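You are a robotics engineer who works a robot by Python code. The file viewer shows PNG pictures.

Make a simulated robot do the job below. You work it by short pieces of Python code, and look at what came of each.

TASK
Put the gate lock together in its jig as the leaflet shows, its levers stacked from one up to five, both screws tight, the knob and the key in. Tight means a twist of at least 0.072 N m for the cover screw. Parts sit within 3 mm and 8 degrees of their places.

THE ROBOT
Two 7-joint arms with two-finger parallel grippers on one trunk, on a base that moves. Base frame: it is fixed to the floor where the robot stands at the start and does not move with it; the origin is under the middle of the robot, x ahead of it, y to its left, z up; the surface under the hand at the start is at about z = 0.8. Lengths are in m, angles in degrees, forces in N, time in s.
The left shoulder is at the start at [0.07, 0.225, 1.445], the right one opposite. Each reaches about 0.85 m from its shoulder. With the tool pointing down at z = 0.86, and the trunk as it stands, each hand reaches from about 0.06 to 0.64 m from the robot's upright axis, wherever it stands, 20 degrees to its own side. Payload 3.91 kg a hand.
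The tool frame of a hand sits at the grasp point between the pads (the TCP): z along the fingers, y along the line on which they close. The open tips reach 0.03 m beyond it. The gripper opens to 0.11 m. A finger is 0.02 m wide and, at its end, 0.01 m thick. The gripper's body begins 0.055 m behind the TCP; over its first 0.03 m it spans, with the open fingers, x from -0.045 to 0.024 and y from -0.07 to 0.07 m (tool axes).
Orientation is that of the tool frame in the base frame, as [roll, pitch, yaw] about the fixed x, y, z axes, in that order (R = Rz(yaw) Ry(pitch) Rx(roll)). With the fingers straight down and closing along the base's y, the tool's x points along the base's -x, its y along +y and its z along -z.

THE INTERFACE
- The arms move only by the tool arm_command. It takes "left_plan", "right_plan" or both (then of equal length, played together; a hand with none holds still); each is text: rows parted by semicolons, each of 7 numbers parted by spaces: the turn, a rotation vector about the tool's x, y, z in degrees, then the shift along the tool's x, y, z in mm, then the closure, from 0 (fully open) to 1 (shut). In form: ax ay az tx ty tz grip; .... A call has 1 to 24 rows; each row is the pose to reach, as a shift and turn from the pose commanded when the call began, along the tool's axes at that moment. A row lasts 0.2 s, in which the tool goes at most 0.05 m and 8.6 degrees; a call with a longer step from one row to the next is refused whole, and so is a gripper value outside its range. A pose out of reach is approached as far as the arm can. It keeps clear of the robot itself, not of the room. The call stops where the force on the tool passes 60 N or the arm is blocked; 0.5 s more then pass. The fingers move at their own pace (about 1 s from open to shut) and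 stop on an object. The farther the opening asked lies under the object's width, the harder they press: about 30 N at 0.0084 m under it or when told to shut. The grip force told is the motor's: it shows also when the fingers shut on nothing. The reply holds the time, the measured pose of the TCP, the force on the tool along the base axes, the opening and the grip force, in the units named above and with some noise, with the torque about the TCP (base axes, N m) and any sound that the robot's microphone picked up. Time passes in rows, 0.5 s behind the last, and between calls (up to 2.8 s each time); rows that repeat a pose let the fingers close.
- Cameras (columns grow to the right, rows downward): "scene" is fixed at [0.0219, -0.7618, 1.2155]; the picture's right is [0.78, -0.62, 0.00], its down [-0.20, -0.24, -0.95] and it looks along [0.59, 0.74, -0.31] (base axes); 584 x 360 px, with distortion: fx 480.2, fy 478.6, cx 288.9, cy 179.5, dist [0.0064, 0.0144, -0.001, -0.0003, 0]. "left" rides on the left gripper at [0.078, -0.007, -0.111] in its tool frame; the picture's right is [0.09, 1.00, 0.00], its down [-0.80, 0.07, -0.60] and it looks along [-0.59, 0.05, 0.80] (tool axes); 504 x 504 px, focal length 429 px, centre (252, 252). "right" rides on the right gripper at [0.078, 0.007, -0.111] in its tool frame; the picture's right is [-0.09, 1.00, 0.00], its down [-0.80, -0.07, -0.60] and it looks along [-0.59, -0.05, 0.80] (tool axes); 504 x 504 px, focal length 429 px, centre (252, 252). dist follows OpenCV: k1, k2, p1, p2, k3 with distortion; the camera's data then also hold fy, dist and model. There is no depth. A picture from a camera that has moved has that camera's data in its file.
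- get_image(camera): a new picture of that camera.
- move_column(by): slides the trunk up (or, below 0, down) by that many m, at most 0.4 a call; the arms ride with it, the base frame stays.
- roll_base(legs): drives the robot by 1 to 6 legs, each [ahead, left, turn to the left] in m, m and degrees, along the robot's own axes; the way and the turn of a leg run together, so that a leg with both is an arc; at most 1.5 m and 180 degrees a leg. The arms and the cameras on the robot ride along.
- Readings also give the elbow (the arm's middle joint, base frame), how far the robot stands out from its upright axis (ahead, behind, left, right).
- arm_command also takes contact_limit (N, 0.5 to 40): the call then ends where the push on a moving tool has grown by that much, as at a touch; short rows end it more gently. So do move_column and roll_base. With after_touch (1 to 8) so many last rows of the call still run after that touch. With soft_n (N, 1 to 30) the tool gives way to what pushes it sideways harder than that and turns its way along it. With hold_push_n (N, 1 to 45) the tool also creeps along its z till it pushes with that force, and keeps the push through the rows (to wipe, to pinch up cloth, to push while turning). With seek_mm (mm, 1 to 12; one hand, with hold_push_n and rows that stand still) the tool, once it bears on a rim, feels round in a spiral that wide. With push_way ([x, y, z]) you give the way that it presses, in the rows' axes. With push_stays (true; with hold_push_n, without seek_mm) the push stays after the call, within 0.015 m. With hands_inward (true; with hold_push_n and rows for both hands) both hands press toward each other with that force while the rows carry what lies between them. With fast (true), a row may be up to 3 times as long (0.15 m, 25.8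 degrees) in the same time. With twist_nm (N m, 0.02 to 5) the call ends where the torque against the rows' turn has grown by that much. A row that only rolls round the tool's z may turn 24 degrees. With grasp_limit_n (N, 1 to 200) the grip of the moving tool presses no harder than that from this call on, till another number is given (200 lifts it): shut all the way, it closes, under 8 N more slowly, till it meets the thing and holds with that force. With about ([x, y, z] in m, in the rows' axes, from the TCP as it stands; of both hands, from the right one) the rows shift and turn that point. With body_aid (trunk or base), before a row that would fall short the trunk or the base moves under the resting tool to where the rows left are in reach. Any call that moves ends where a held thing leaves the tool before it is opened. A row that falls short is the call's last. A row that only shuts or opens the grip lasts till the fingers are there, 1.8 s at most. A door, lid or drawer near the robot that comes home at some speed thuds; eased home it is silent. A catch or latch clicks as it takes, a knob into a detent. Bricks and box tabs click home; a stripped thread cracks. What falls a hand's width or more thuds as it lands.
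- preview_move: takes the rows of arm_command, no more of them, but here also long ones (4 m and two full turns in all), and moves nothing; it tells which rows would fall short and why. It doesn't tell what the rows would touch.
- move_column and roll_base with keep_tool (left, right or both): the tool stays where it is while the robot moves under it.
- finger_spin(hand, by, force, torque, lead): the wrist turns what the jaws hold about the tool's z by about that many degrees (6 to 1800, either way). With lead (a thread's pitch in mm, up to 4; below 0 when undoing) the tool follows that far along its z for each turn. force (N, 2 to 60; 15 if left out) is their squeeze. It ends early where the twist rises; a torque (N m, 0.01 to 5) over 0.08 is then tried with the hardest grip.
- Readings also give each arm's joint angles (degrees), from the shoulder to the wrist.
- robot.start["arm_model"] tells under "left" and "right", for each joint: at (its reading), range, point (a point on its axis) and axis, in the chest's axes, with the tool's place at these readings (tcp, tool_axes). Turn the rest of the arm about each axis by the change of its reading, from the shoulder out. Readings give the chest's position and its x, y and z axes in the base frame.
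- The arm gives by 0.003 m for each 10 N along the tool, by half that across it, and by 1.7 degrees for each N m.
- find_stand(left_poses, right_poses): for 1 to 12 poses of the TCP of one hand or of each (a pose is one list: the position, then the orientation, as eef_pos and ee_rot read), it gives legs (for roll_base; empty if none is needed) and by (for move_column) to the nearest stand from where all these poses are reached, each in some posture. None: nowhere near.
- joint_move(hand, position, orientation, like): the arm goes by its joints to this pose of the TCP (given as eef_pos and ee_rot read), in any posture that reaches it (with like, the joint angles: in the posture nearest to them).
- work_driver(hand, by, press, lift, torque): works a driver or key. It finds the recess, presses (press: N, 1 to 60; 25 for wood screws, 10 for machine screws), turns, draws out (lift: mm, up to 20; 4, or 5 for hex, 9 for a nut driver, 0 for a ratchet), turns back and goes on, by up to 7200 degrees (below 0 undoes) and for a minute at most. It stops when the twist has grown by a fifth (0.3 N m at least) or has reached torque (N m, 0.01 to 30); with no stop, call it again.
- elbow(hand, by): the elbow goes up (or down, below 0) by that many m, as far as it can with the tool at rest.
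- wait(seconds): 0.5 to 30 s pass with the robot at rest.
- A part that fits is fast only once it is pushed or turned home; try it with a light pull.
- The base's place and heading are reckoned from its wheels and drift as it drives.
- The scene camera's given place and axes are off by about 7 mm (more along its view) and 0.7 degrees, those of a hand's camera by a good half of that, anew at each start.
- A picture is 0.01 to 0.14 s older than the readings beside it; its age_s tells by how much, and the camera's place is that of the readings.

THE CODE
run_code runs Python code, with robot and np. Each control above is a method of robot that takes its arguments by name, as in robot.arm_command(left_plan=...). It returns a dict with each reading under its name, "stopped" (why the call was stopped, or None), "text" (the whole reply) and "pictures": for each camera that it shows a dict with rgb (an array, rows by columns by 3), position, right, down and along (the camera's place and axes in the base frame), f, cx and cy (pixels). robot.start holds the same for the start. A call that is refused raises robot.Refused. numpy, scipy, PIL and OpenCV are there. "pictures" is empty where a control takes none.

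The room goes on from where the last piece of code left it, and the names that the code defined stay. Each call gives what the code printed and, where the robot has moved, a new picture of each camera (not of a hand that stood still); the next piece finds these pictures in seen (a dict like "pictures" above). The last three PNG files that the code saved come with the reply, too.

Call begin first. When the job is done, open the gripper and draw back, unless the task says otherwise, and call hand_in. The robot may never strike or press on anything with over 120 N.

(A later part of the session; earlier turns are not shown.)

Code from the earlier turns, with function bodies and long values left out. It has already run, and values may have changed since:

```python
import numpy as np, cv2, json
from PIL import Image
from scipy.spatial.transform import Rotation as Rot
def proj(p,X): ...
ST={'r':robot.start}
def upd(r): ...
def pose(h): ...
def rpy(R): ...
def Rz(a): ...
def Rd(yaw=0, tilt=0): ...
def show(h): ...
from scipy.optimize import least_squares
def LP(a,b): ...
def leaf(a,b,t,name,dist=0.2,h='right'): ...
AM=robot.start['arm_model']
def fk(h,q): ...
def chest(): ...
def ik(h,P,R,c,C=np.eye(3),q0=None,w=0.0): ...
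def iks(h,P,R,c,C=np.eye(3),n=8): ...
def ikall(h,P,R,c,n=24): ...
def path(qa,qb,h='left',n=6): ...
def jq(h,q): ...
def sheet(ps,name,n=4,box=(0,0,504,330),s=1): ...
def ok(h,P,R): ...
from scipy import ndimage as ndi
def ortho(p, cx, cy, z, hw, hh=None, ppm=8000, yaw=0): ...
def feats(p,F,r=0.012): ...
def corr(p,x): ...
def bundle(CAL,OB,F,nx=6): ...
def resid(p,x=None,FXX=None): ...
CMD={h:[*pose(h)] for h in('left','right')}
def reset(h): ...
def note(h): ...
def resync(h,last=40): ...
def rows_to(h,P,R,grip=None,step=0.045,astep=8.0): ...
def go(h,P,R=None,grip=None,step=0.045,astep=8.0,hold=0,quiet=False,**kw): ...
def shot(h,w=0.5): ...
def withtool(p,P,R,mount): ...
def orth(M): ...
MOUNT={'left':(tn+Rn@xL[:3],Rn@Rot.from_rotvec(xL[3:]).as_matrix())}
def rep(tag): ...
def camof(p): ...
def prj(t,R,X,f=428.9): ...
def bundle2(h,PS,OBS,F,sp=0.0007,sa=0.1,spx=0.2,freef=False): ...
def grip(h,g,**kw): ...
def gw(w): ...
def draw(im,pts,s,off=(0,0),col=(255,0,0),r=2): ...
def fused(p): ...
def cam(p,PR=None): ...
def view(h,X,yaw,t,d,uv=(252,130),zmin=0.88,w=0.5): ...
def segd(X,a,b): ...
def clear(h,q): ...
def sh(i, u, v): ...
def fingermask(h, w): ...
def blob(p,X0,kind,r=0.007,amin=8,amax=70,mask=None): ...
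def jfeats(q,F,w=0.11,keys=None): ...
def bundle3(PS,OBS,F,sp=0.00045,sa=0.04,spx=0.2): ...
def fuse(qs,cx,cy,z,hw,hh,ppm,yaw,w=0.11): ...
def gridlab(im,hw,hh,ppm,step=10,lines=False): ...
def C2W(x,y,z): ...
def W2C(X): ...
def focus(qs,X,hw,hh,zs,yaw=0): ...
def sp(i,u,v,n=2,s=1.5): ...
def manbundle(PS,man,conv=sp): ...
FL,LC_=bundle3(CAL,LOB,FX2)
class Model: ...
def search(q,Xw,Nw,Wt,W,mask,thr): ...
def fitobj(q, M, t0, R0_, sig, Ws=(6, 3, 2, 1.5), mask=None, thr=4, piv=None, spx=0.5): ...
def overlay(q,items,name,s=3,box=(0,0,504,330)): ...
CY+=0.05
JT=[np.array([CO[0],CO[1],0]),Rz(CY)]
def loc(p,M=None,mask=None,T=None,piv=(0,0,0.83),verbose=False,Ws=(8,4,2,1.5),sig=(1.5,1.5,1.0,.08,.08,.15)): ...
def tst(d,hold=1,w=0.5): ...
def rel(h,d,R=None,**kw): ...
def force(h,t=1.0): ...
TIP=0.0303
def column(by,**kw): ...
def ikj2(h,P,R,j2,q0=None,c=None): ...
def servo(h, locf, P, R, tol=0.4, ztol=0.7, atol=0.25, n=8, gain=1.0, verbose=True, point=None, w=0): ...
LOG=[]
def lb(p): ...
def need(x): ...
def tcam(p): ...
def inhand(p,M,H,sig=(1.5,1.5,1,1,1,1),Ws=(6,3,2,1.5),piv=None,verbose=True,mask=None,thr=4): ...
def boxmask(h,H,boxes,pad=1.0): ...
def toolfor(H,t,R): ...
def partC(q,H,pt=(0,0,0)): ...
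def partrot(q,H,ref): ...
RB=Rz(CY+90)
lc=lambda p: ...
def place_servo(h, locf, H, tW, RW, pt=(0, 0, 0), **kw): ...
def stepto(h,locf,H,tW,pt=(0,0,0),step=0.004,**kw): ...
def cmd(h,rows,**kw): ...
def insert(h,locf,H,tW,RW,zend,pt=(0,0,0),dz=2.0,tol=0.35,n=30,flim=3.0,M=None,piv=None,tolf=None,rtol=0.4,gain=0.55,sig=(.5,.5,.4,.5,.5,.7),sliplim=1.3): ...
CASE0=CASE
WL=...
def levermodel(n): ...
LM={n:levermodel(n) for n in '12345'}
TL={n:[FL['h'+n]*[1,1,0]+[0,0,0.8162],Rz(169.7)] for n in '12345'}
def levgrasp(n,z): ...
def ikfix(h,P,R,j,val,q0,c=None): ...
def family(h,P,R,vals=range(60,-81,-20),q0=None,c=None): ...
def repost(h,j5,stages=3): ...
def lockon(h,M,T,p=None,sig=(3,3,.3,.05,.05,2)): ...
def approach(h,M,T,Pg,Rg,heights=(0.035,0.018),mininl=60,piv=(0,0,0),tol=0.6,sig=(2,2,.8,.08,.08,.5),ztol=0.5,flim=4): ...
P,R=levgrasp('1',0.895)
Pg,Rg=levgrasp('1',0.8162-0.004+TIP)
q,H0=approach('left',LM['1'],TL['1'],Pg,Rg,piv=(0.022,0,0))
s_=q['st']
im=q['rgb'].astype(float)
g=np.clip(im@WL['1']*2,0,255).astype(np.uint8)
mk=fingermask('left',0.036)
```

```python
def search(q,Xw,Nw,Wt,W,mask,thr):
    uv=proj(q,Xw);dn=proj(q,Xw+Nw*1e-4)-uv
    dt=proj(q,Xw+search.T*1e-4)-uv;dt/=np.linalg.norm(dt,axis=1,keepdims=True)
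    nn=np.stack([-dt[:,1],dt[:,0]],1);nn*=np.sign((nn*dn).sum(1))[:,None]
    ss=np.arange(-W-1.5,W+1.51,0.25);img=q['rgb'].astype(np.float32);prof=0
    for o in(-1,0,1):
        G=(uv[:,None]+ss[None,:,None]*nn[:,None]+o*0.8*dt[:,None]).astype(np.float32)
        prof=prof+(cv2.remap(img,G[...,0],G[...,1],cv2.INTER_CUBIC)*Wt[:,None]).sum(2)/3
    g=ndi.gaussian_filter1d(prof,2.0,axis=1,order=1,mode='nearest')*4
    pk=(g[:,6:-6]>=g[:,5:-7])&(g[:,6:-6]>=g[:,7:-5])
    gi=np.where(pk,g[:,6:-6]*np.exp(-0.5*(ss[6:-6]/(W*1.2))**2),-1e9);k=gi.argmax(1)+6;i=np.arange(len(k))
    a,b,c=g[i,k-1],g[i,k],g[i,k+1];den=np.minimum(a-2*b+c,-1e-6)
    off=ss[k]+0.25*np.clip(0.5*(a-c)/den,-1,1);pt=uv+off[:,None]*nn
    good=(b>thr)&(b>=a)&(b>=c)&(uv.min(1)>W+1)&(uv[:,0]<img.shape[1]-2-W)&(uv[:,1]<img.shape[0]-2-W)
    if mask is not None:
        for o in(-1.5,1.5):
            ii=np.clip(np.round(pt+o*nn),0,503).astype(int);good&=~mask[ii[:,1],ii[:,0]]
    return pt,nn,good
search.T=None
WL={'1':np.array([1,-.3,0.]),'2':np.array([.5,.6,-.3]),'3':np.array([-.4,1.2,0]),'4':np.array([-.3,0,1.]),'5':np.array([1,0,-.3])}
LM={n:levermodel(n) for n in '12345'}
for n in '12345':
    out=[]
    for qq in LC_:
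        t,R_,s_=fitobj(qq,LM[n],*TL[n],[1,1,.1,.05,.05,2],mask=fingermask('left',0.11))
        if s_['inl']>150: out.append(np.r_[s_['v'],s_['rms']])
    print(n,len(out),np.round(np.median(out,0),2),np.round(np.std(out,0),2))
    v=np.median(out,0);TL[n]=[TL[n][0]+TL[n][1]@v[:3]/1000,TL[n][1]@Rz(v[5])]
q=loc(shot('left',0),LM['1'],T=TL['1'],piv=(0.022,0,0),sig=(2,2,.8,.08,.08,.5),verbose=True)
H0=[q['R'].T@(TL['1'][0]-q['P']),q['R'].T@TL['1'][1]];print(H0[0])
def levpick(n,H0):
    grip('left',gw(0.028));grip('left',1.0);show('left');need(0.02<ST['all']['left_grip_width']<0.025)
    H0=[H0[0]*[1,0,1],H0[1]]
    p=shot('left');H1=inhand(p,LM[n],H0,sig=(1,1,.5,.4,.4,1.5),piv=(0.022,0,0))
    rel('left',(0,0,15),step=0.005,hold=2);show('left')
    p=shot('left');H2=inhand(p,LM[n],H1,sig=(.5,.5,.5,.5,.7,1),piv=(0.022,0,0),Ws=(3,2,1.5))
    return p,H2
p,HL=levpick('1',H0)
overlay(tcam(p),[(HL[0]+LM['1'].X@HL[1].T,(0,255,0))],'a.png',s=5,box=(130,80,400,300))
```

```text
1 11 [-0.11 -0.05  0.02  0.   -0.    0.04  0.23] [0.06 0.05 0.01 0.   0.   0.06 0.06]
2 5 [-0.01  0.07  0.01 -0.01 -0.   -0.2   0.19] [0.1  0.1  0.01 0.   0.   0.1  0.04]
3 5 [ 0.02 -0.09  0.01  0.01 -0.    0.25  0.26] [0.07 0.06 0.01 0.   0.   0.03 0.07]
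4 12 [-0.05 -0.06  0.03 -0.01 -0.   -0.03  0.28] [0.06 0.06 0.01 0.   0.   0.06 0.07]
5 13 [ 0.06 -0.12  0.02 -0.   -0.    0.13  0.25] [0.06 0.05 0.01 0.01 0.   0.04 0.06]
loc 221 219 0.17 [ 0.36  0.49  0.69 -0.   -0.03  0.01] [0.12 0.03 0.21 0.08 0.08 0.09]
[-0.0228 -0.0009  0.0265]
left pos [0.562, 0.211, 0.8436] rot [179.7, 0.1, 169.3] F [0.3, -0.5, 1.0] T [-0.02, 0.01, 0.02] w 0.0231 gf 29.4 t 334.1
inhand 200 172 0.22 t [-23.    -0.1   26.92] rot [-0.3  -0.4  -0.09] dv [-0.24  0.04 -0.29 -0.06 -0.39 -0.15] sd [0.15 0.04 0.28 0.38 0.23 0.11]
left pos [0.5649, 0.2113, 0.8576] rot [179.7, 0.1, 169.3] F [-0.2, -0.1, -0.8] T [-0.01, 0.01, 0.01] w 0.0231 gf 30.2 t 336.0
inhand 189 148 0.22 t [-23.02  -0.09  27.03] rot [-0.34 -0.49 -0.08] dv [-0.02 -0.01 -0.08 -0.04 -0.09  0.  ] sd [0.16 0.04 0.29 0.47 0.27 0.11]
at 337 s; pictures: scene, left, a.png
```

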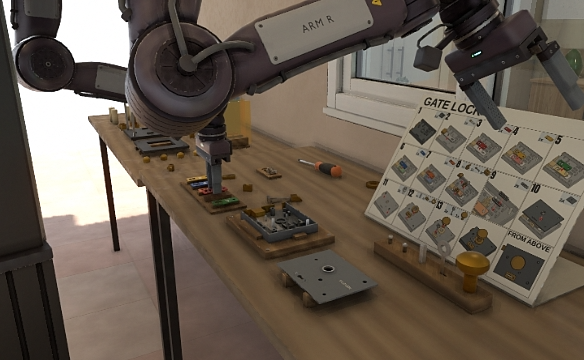

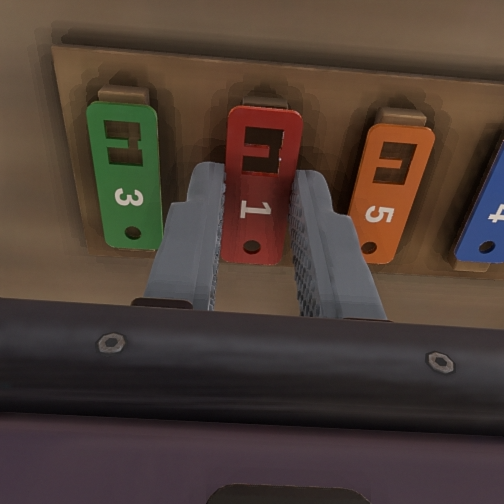

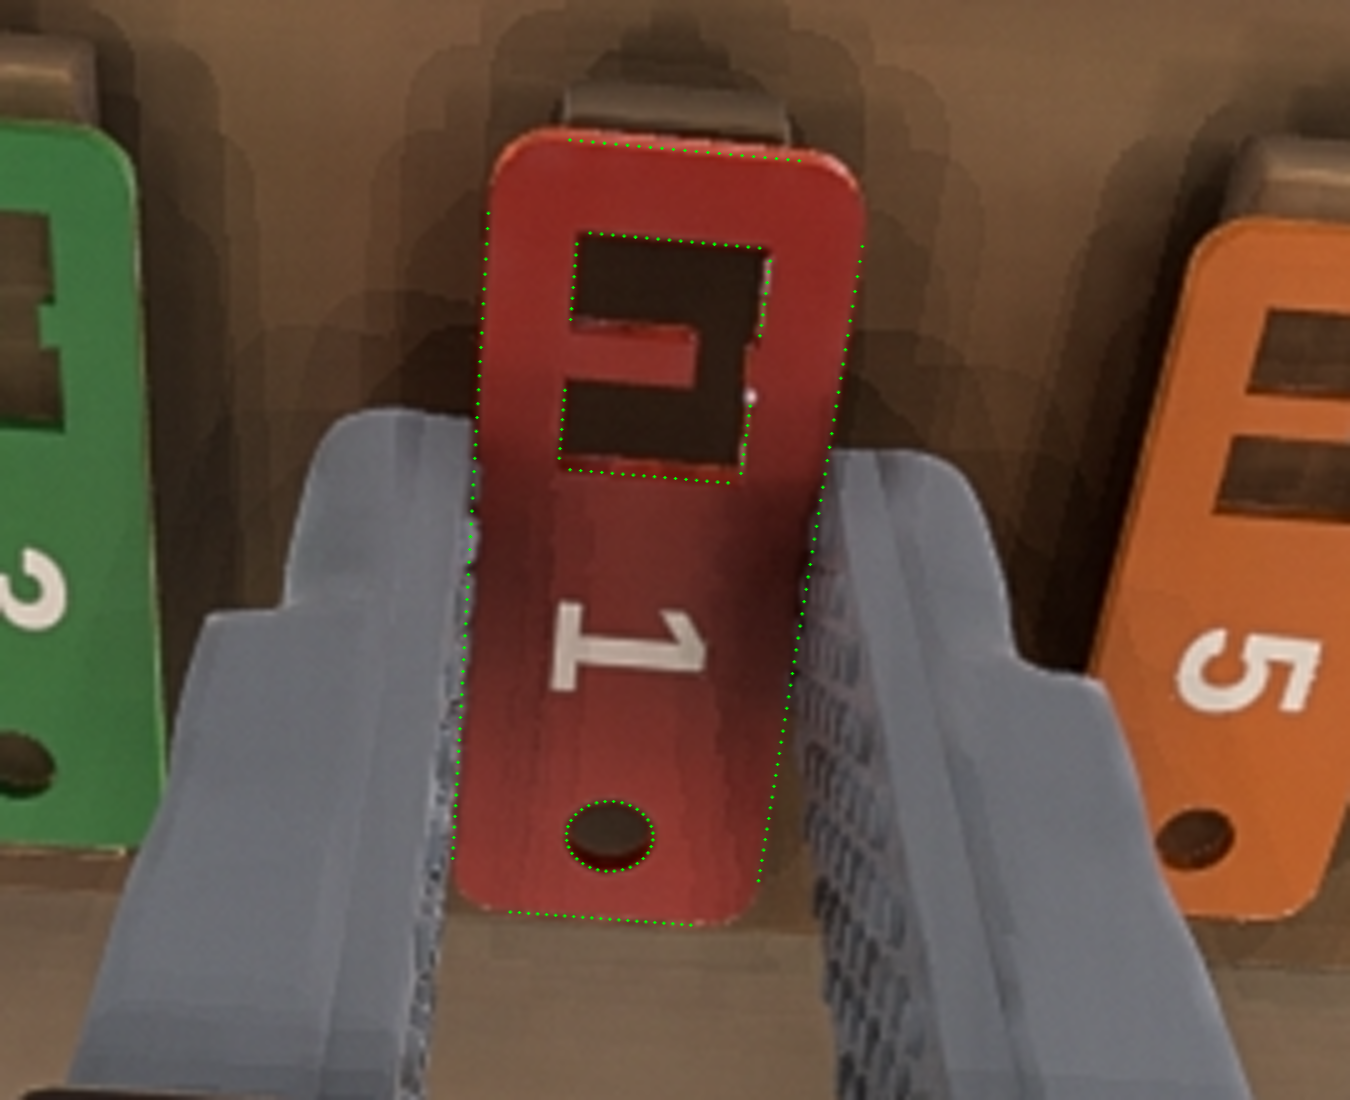

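```python
def digit(p,H):
    uv=prj(*MOUNT['left'],H[0]+H[1]@np.array([0.0167,0,0]));u,v=np.round(uv).astype(int)
    g=p['rgb'][v-16:v+17,u-22:u+23].min(2).astype(float);m=g>0.5*(np.percentile(g,97)+np.percentile(g,30))
    yy,xx=np.nonzero(m);return np.array([xx.mean()+u-22,yy.mean()+v-16])
LBOX=[(-8.1,53.3,-12,12,-2.5,0)]
CASE=CASE0.sub(lambda t:t not in('pocket',))
def levcarry(n,HL,p0):
    d0=digit(p0,HL);mL=boxmask('left',HL,LBOX)
    def lc(p):
        q=loc(p,mask=mL);dd=digit(p,HL)-d0;LOG.append(q)
        if np.abs(dd).max()>0.8: print('   digit moved',np.round(dd,1))
        need(np.abs(dd).max()<4);return q
    rel('left',(0,0,35),step=0.015,hold=0)
    P,R=toolfor(HL,C2W(-18,-14,0.868),RB);need(ok('left',P,R));r=go('left',P,R,step=0.03,hold=2,quiet=True);need(not r['stopped'] and not r['short'])
    stepto('left',lc,HL,C2W(-18,-14,0.852),step=0.006)
    q,okk=place_servo('left',lc,HL,C2W(-18,-14,0.8465),RB,tol=0.5,ztol=1.0,atol=0.4,n=8,gain=0.7)
    print(ST['all']['left_joint angles'])
    return lc,q
HL=inhand(p,LM['1'],[H0[0]*[1,0,1],H0[1]],sig=(1,1,.15,.3,.3,1.5),piv=(0.022,0,0))
lc,q=levcarry('1',HL,p)
PINX=np.array([C2W(-18+2*np.cos(a),-14+2*np.sin(a),0.8405) for a in np.linspace(0,6.28,20)])
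overlay(q,[(JT[0]+CASE.X@JT[1].T,(255,0,0)),(PINX,(0,255,255))],'a.png')
```

```text
inhand 194 153 0.28 t [-22.34  -0.18  26.29] rot [-0.25  0.33 -0.2 ] dv [ 0.41  0.07  0.05 -0.    0.34 -0.26] sd [0.08 0.04 0.13 0.29 0.18 0.11]
  servo [-0.72  1.8  -5.92] [-0.49 -0.18 -0.39] 295 0.19
  servo [-0.95  0.28 -1.09] [ 0.15 -0.24  0.11] 300 0.21
  servo [-0.33 -0.27 -0.16] [ 0.13 -0.24  0.1 ] 294 0.17
[1.3, -0.7, -39.6, 78.8, -1.8, -80.6, -58.9]
at 343 s; pictures: scene, left, a.png
```

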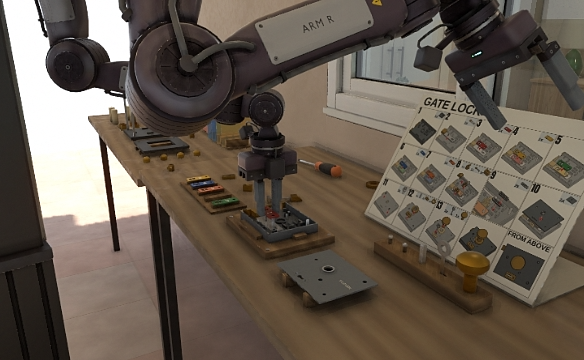

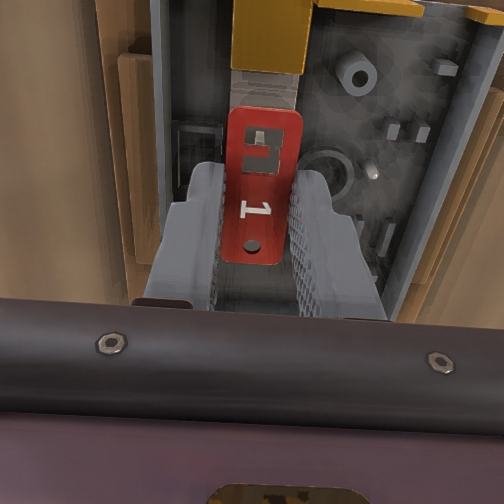

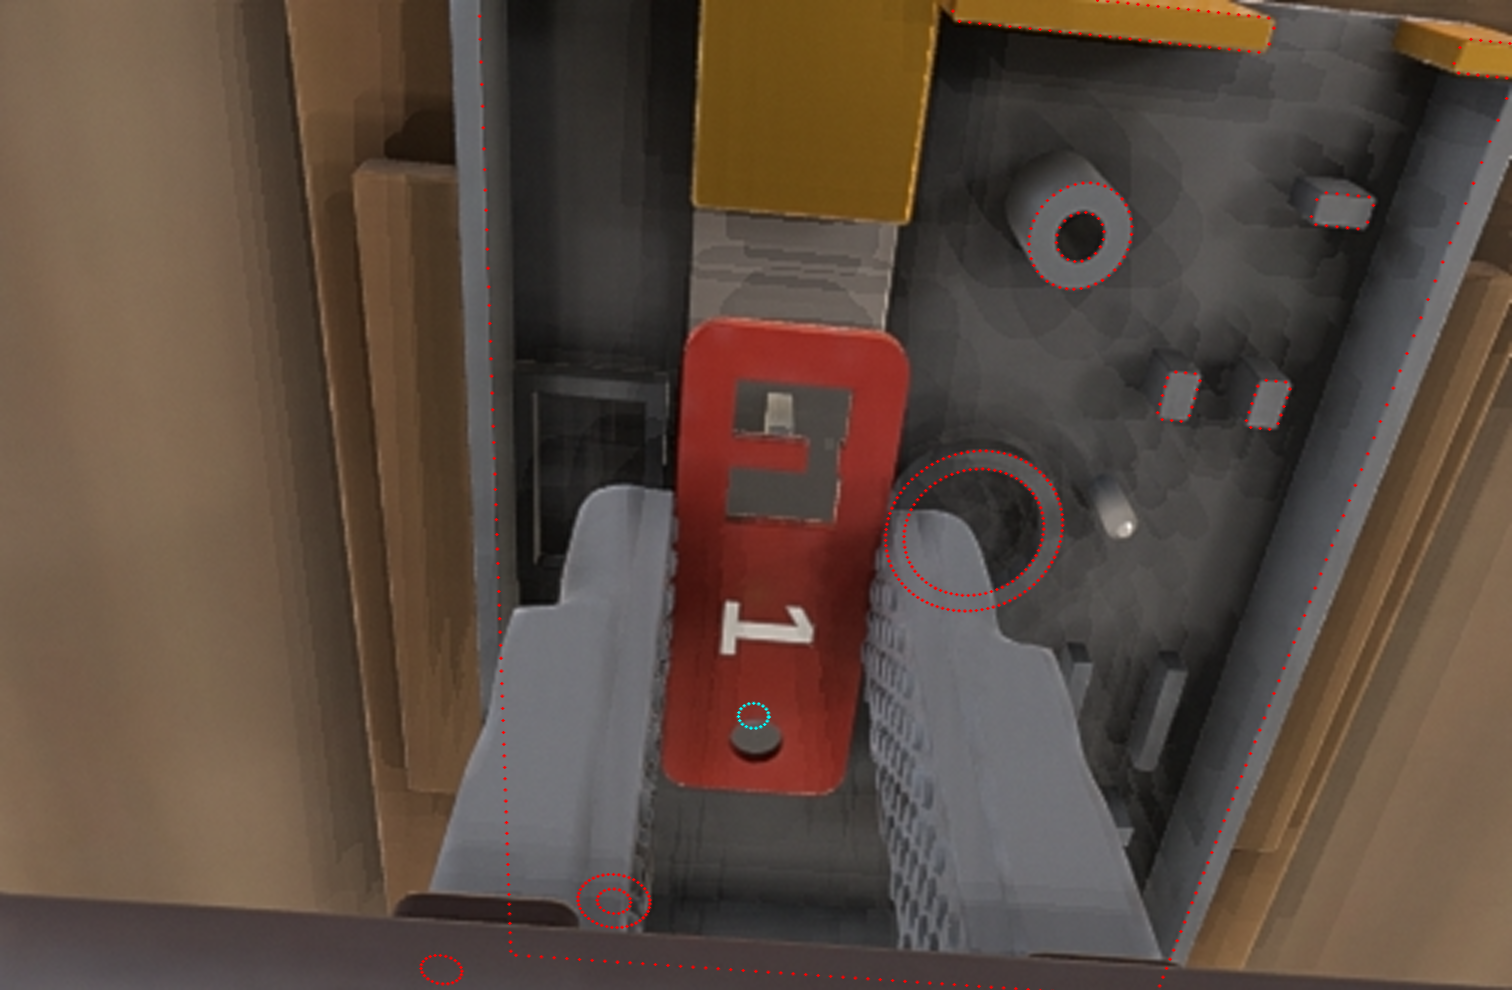

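```python
zend=0.8232+(TIP-HL[0][2]);print(zend)
q,why=insert('left',lc,HL,C2W(-18,-14,0),RB,zend,tol=0.6,flim=3,n=24);print(why)
overlay(q,[(PINX,(0,255,255))],'a.png',s=5,box=(130,80,400,300))
```

```text
0.8272097535307785
  z 0.8467 e [-0.28 -0.33] rv [ 0.13 -0.24  0.1 ] F [-0.1 -0.7  0.1] slip [0. 0. 0.]
  z 0.8443 e [-0.09  0.04] rv [ 0.14 -0.17  0.11] F [-0.3  0.  -0.4] slip [0. 0. 0.]
  z 0.8433 e [-0.29  0.02] rv [ 0.13 -0.2   0.11] F [-0.2 -0.  -0.2] slip [0. 0. 0.]
  z 0.8411 e [ 0.33 -0.64] rv [ 0.2  -0.2   0.14] F [-0.2  0.1 -0.4] slip [0. 0. 0.]
  z 0.8400 e [-0.25 -0.08] rv [ 0.   -0.15  0.12] F [-0.1  1.9 -0.5] slip [0. 0. 0.]
  z 0.8376 e [ 0.39 -0.15] rv [ 0.11 -0.15  0.15] F [ 0.2 -0.1 -0.6] slip [0. 0. 0.]
  z 0.8357 e [-0.19 -0.36] rv [ 0.11 -0.19  0.13] F [-0.2 -0.2 -0.1] slip [0. 0. 0.]
  z 0.8347 e [ 0.61 -0.14] rv [ 0.13 -0.13  0.1 ] F [1.1 0.2 0.1] slip [0. 0. 0.]
  z 0.8347 e [ 0.43 -0.12] rv [ 0.13 -0.15  0.12] F [-0.   0.  -0.2] slip [0. 0. 0.]
  z 0.8323 e [-0.25 -0.07] rv [ 0.03 -0.13  0.1 ] F [0.3 2.  0.4] slip [0. 0. 0.]
  z 0.8297 e [ 0.25 -0.09] rv [ 0.04 -0.17  0.13] F [0.6 2.  0.4] slip [0. 0. 0.]
  z 0.8276 e [-0.3  -0.09] rv [ 0.06 -0.23  0.17] F [-0.4  1.7 -0.1] slip [0. 0. 0.]
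  z 0.8276 e [-0.21 -0.08] rv [ 0.07 -0.06  0.15] F [ 1.2  2.  -0.3] slip [0. 0. 0.]
  z 0.8276 e [-0.02 -0.08] rv [ 0.07 -0.1   0.15] F [ 1.2  2.2 -0.6] slip [0. 0. 0.]
  z 0.8266 e [-0.35 -0.09] rv [ 0.02 -0.31  0.23] F [-1.1  1.7 -0.1] slip [0. 0. 0.]
end
at 361 s; pictures: scene, left, a.png
```

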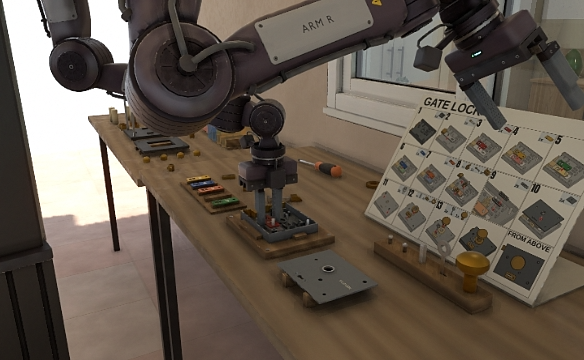

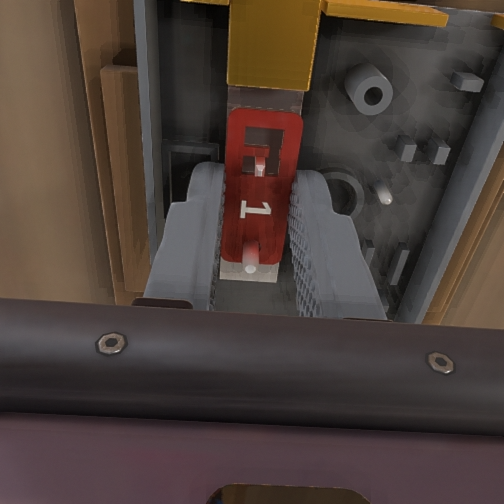

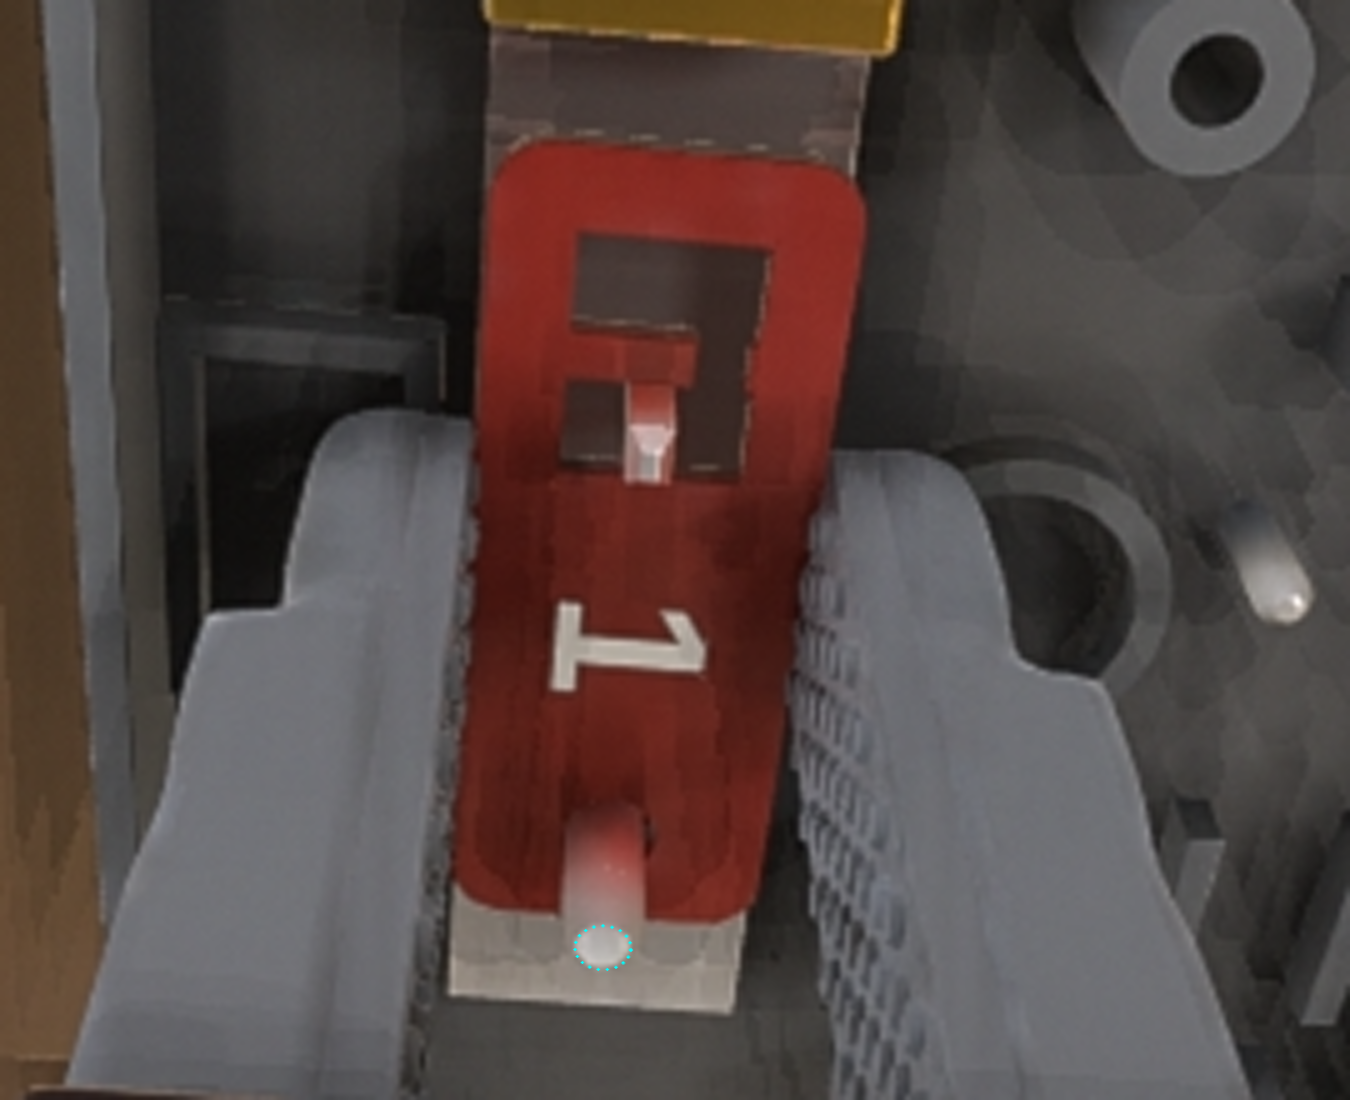

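```python
def levrelease(n,k):
    grip('left',gw(0.029));rel('left',(0,0,22),step=0.004,hold=0,contact_limit=4)
    rel('left',(0,0,12),step=0.01,grip=gw(0.06),hold=3)
    p=shot('left');q=loc(p)
    m=Model();w=WL[n]-WL[n].mean()
    M=LM[n].sub(lambda t:t in('side','end','win'));M.W=np.tile({'1':[1,-1.2,0.2],'2':[.1,.9,-1.],'3':[-1,1.2,-.2],'4':[-.2,-.8,1.],'5':[1,-.3,-.7]}[n],(len(M.X),1))
    t,R_,s_=fitobj(q,M,C2W(-18,-14,0.8208+0.0024*k),RB,[.3,.3,2,.3,.3,3],mask=fingermask('left',0.06),piv=(0,0,0))
    print('lever',n,s_['n'],s_['inl'],s_['rms'],np.round(s_['v'],2),W2C(t))
    return overlay(q,[(t+M.X@R_.T,(255,255,255))],'a.png',s=4,box=(80,0,450,300))
_=levrelease('1',1)
```

```text
lever 1 203 180 0.21 [-0.26 -0.4   0.96 -0.04 -0.28 -0.39] [-17.6046 -14.2557   0.8242]
at 365 s; pictures: scene, left, a.png
```

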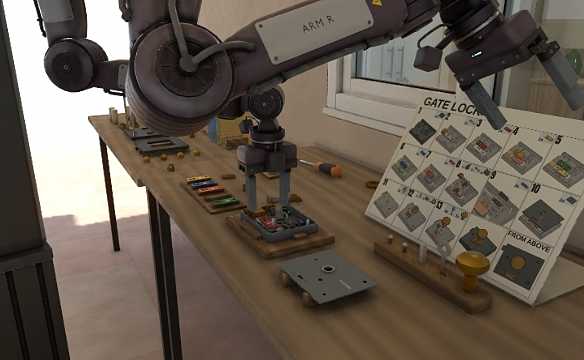

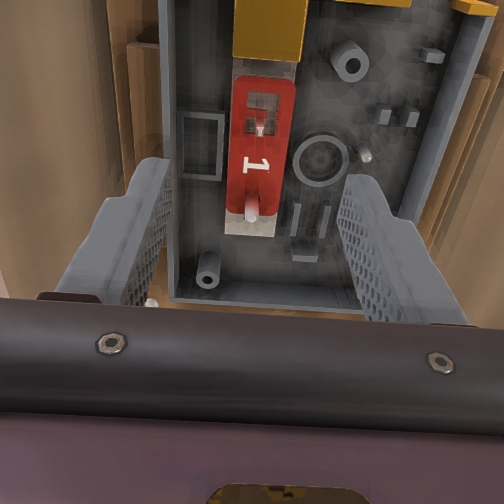

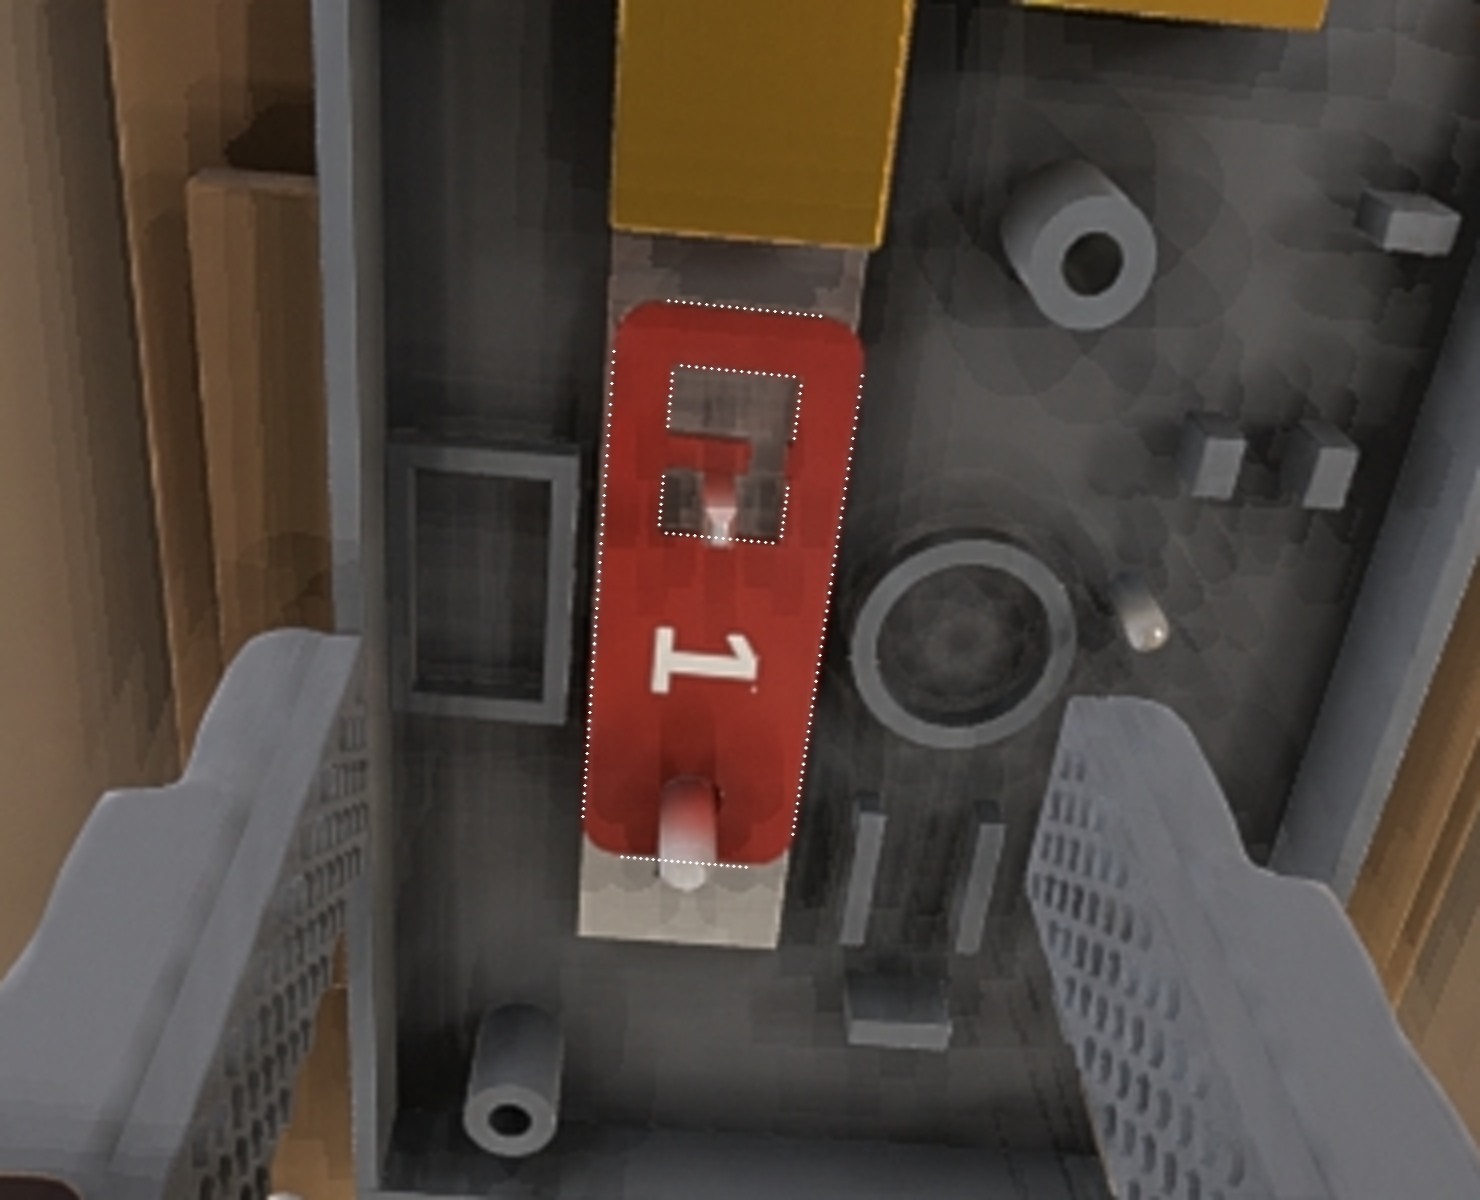

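```python
def levfetch(n):
    P,R=levgrasp(n,0.895)
    if CMD['left'][0][2]<0.89: rel('left',(0,0,(0.895-CMD['left'][0][2])*1000),step=0.015,hold=0)
    need(ok('left',P,R));r=go('left',P,R,grip=gw(0.036),step=0.03,hold=3,quiet=True);need(not r['stopped'] and not r['short'])
    T,s_=lockon('left',LM[n],TL[n]);need(s_['inl']>130 and np.abs(s_['v'][:2]).max()<3)
    Pg,Rg=levgrasp(n,0.8162-0.004+TIP)
    q,H0=approach('left',LM[n],TL[n],Pg,Rg,piv=(0.022,0,0),tol=1.0,ztol=0.6,mininl=110);print(H0[0],ST['all']['left_joint angles'])
    need(abs(H0[0][1])<0.002 and 0.0245<H0[0][2]<0.0275)
    p,H2=levpick(n,H0)
    return p,H2
p,HL=levfetch('2')
overlay(tcam(p),[(HL[0]+LM['2'].X@HL[1].T,(0,255,0))],'a.png',s=5,box=(130,80,400,300))
lc,q=levcarry('2',HL,p)
```

```text
lockon 242 224 0.28 [-0.29  0.27  0.36 -0.   -0.    0.03]
  approach [  0.26  -0.4  -16.71]
  servo [ 0.31 -0.99 -3.84] [ 0.07  0.05 -0.27] 235 0.26
  servo [ 0.19 -1.5   0.07] [ 0.07  0.03 -0.24] 227 0.22
  servo [-0.11 -0.05 -0.48] [ 0.01  0.03 -0.27] 236 0.26
[-0.0219 -0.0002  0.0268] [0.9, -4.0, 23.5, 76.2, 15.3, -74.8, -48.3]
left pos [0.5978, 0.3591, 0.8439] rot [-180.0, -0.1, 169.7] F [0.4, 1.1, 2.2] T [0.0, 0.0, 0.0] w 0.0235 gf 29.7 t 375.3
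inhand 212 185 0.2 t [-22.1   -0.08  26.81] rot [-0.07 -0.23 -0.11] dv [-0.22  0.14  0.05 -0.07 -0.2   0.16] sd [0.14 0.04 0.27 0.38 0.23 0.1 ]
left pos [0.5981, 0.3567, 0.8583] rot [-180.0, -0.1, 169.7] F [0.0, -0.3, 0.6] T [0.04, -0.01, -0.01] w 0.0235 gf 29.7 t 377.4
inhand 196 164 0.2 t [-22.08  -0.09  26.79] rot [-0.16 -0.29 -0.13] dv [ 0.02 -0.    0.04 -0.09 -0.06 -0.02] sd [0.15 0.04 0.28 0.46 0.26 0.1 ]
  servo [ 1.01 -0.11 -5.7 ] [-0.51 -0.03  0.05] 310 0.19
  servo [-1.06 -0.57 -1.76] [ 0.06 -0.13  0.  ] 304 0.2
  servo [ 0.3  -0.51 -0.69] [ 0.06 -0.02  0.03] 300 0.18
  servo [-0.3   0.41 -0.05] [ 0.07 -0.03  0.02] 301 0.19
  servo [-0.06  0.14  0.06] [ 0.06 -0.04  0.04] 296 0.19
[0.3, -1.5, -39.3, 79.1, 3.1, -80.2, -64.0]
at 386 s; pictures: scene, left, a.png
```

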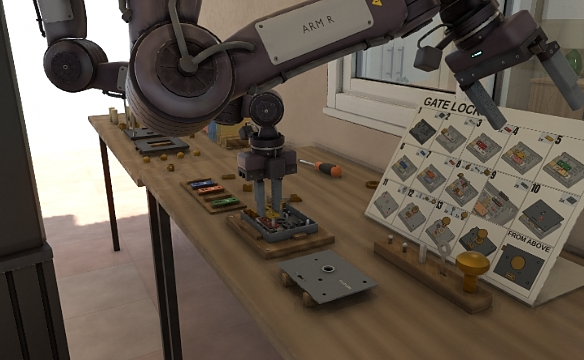

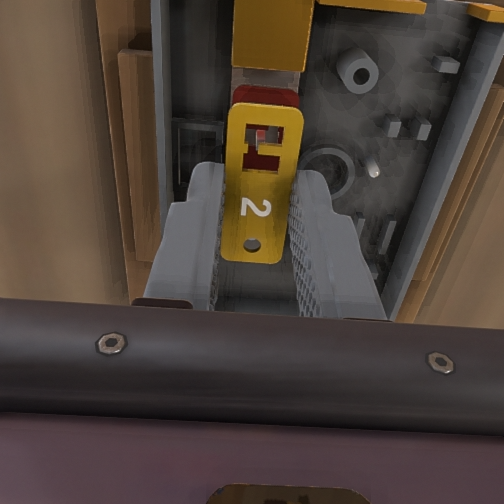

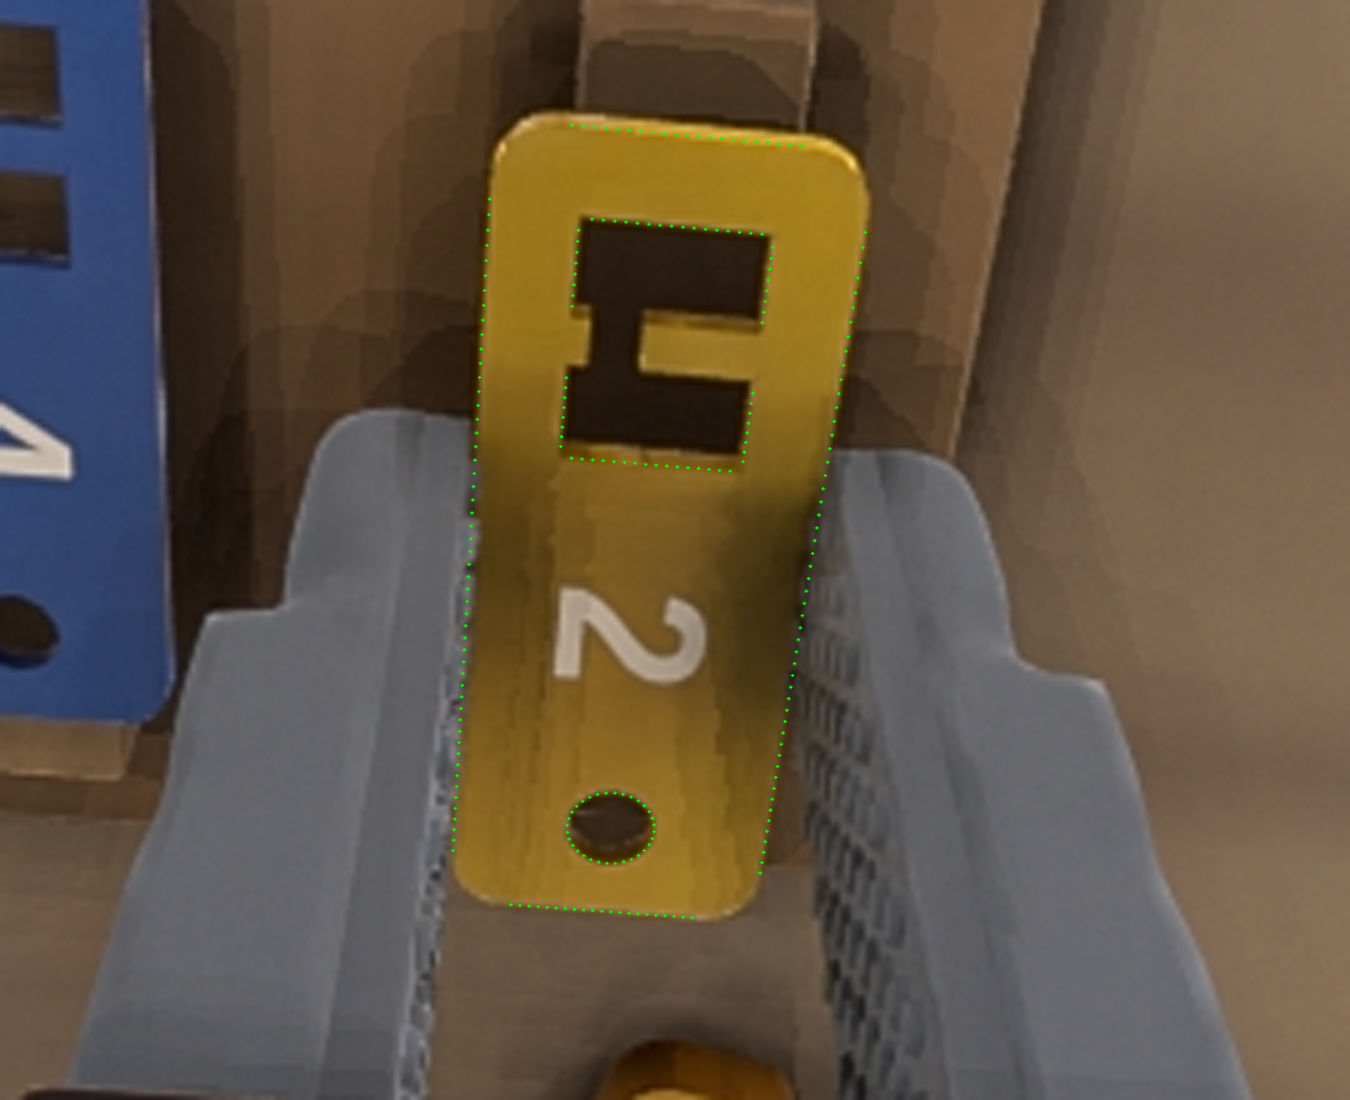

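```python
zend=0.8232+(TIP-HL[0][2]);print(zend)
q,why=insert('left',lc,HL,C2W(-18,-14,0),RB,zend,tol=0.6,flim=3,n=24);print(why)
z=partC(q,HL)[2];need(z<0.829)
_=levrelease('2',2)
```

```text
0.8267083792693863
  z 0.8464 e [-0.08  0.13] rv [ 0.06 -0.04  0.04] F [-0.4 -0.4 -0.6] slip [0. 0. 0.]
  z 0.8445 e [ 0.39 -0.38] rv [ 0.05 -0.1   0.03] F [ 0.3 -0.1  0.2] slip [0. 0. 0.]
  z 0.8424 e [-0.44  0.22] rv [ 0.04 -0.03  0.03] F [-0.4 -0.   0.1] slip [0. 0. 0.]
  z 0.8412 e [-0.58 -0.04] rv [ 0.07 -0.04  0.05] F [-0.1 -0.3 -0.1] slip [0. 0. 0.]
  z 0.8394 e [0.49 0.12] rv [ 0.08 -0.1   0.01] F [ 0.6 -0.2 -0.4] slip [0. 0. 0.]
  z 0.8378 e [-0.15 -0.31] rv [ 0.18 -0.09  0.07] F [-0.7 -1.   0.2] slip [0. 0. 0.]
  z 0.8352 e [ 0.19 -0.32] rv [ 0.17 -0.08  0.03] F [ 0.1 -1.7  0.2] slip [0. 0. 0.]
  z 0.8336 e [ 0.47 -0.31] rv [ 0.08 -0.05  0.06] F [-0.2 -0.6 -0.2] slip [0. 0. 0.]
  z 0.8309 e [-0.34 -0.29] rv [ 0.04 -0.03  0.04] F [-0.4 -0.6 -0.5] slip [0. 0. 0.]
  z 0.8293 e [-0.02 -0.3 ] rv [ 0.08 -0.1   0.06] F [-0.1 -0.6 -0.3] slip [0. 0. 0.]
  >> stopped in row 4 (left hand): the force on the tool changed by as much as was asked; the commanded pose now lies on the row's line, as far along as the tool got
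  touch at z 0.8276 [-0.44 -0.28] [-0.3  0.2 -0.6]
touch
lever 2 205 181 0.36 [ 0.18 -0.28  0.55 -0.04 -0.26 -0.35] [-17.7176 -13.8161   0.8261]
at 405 s; pictures: scene, left, a.png
```

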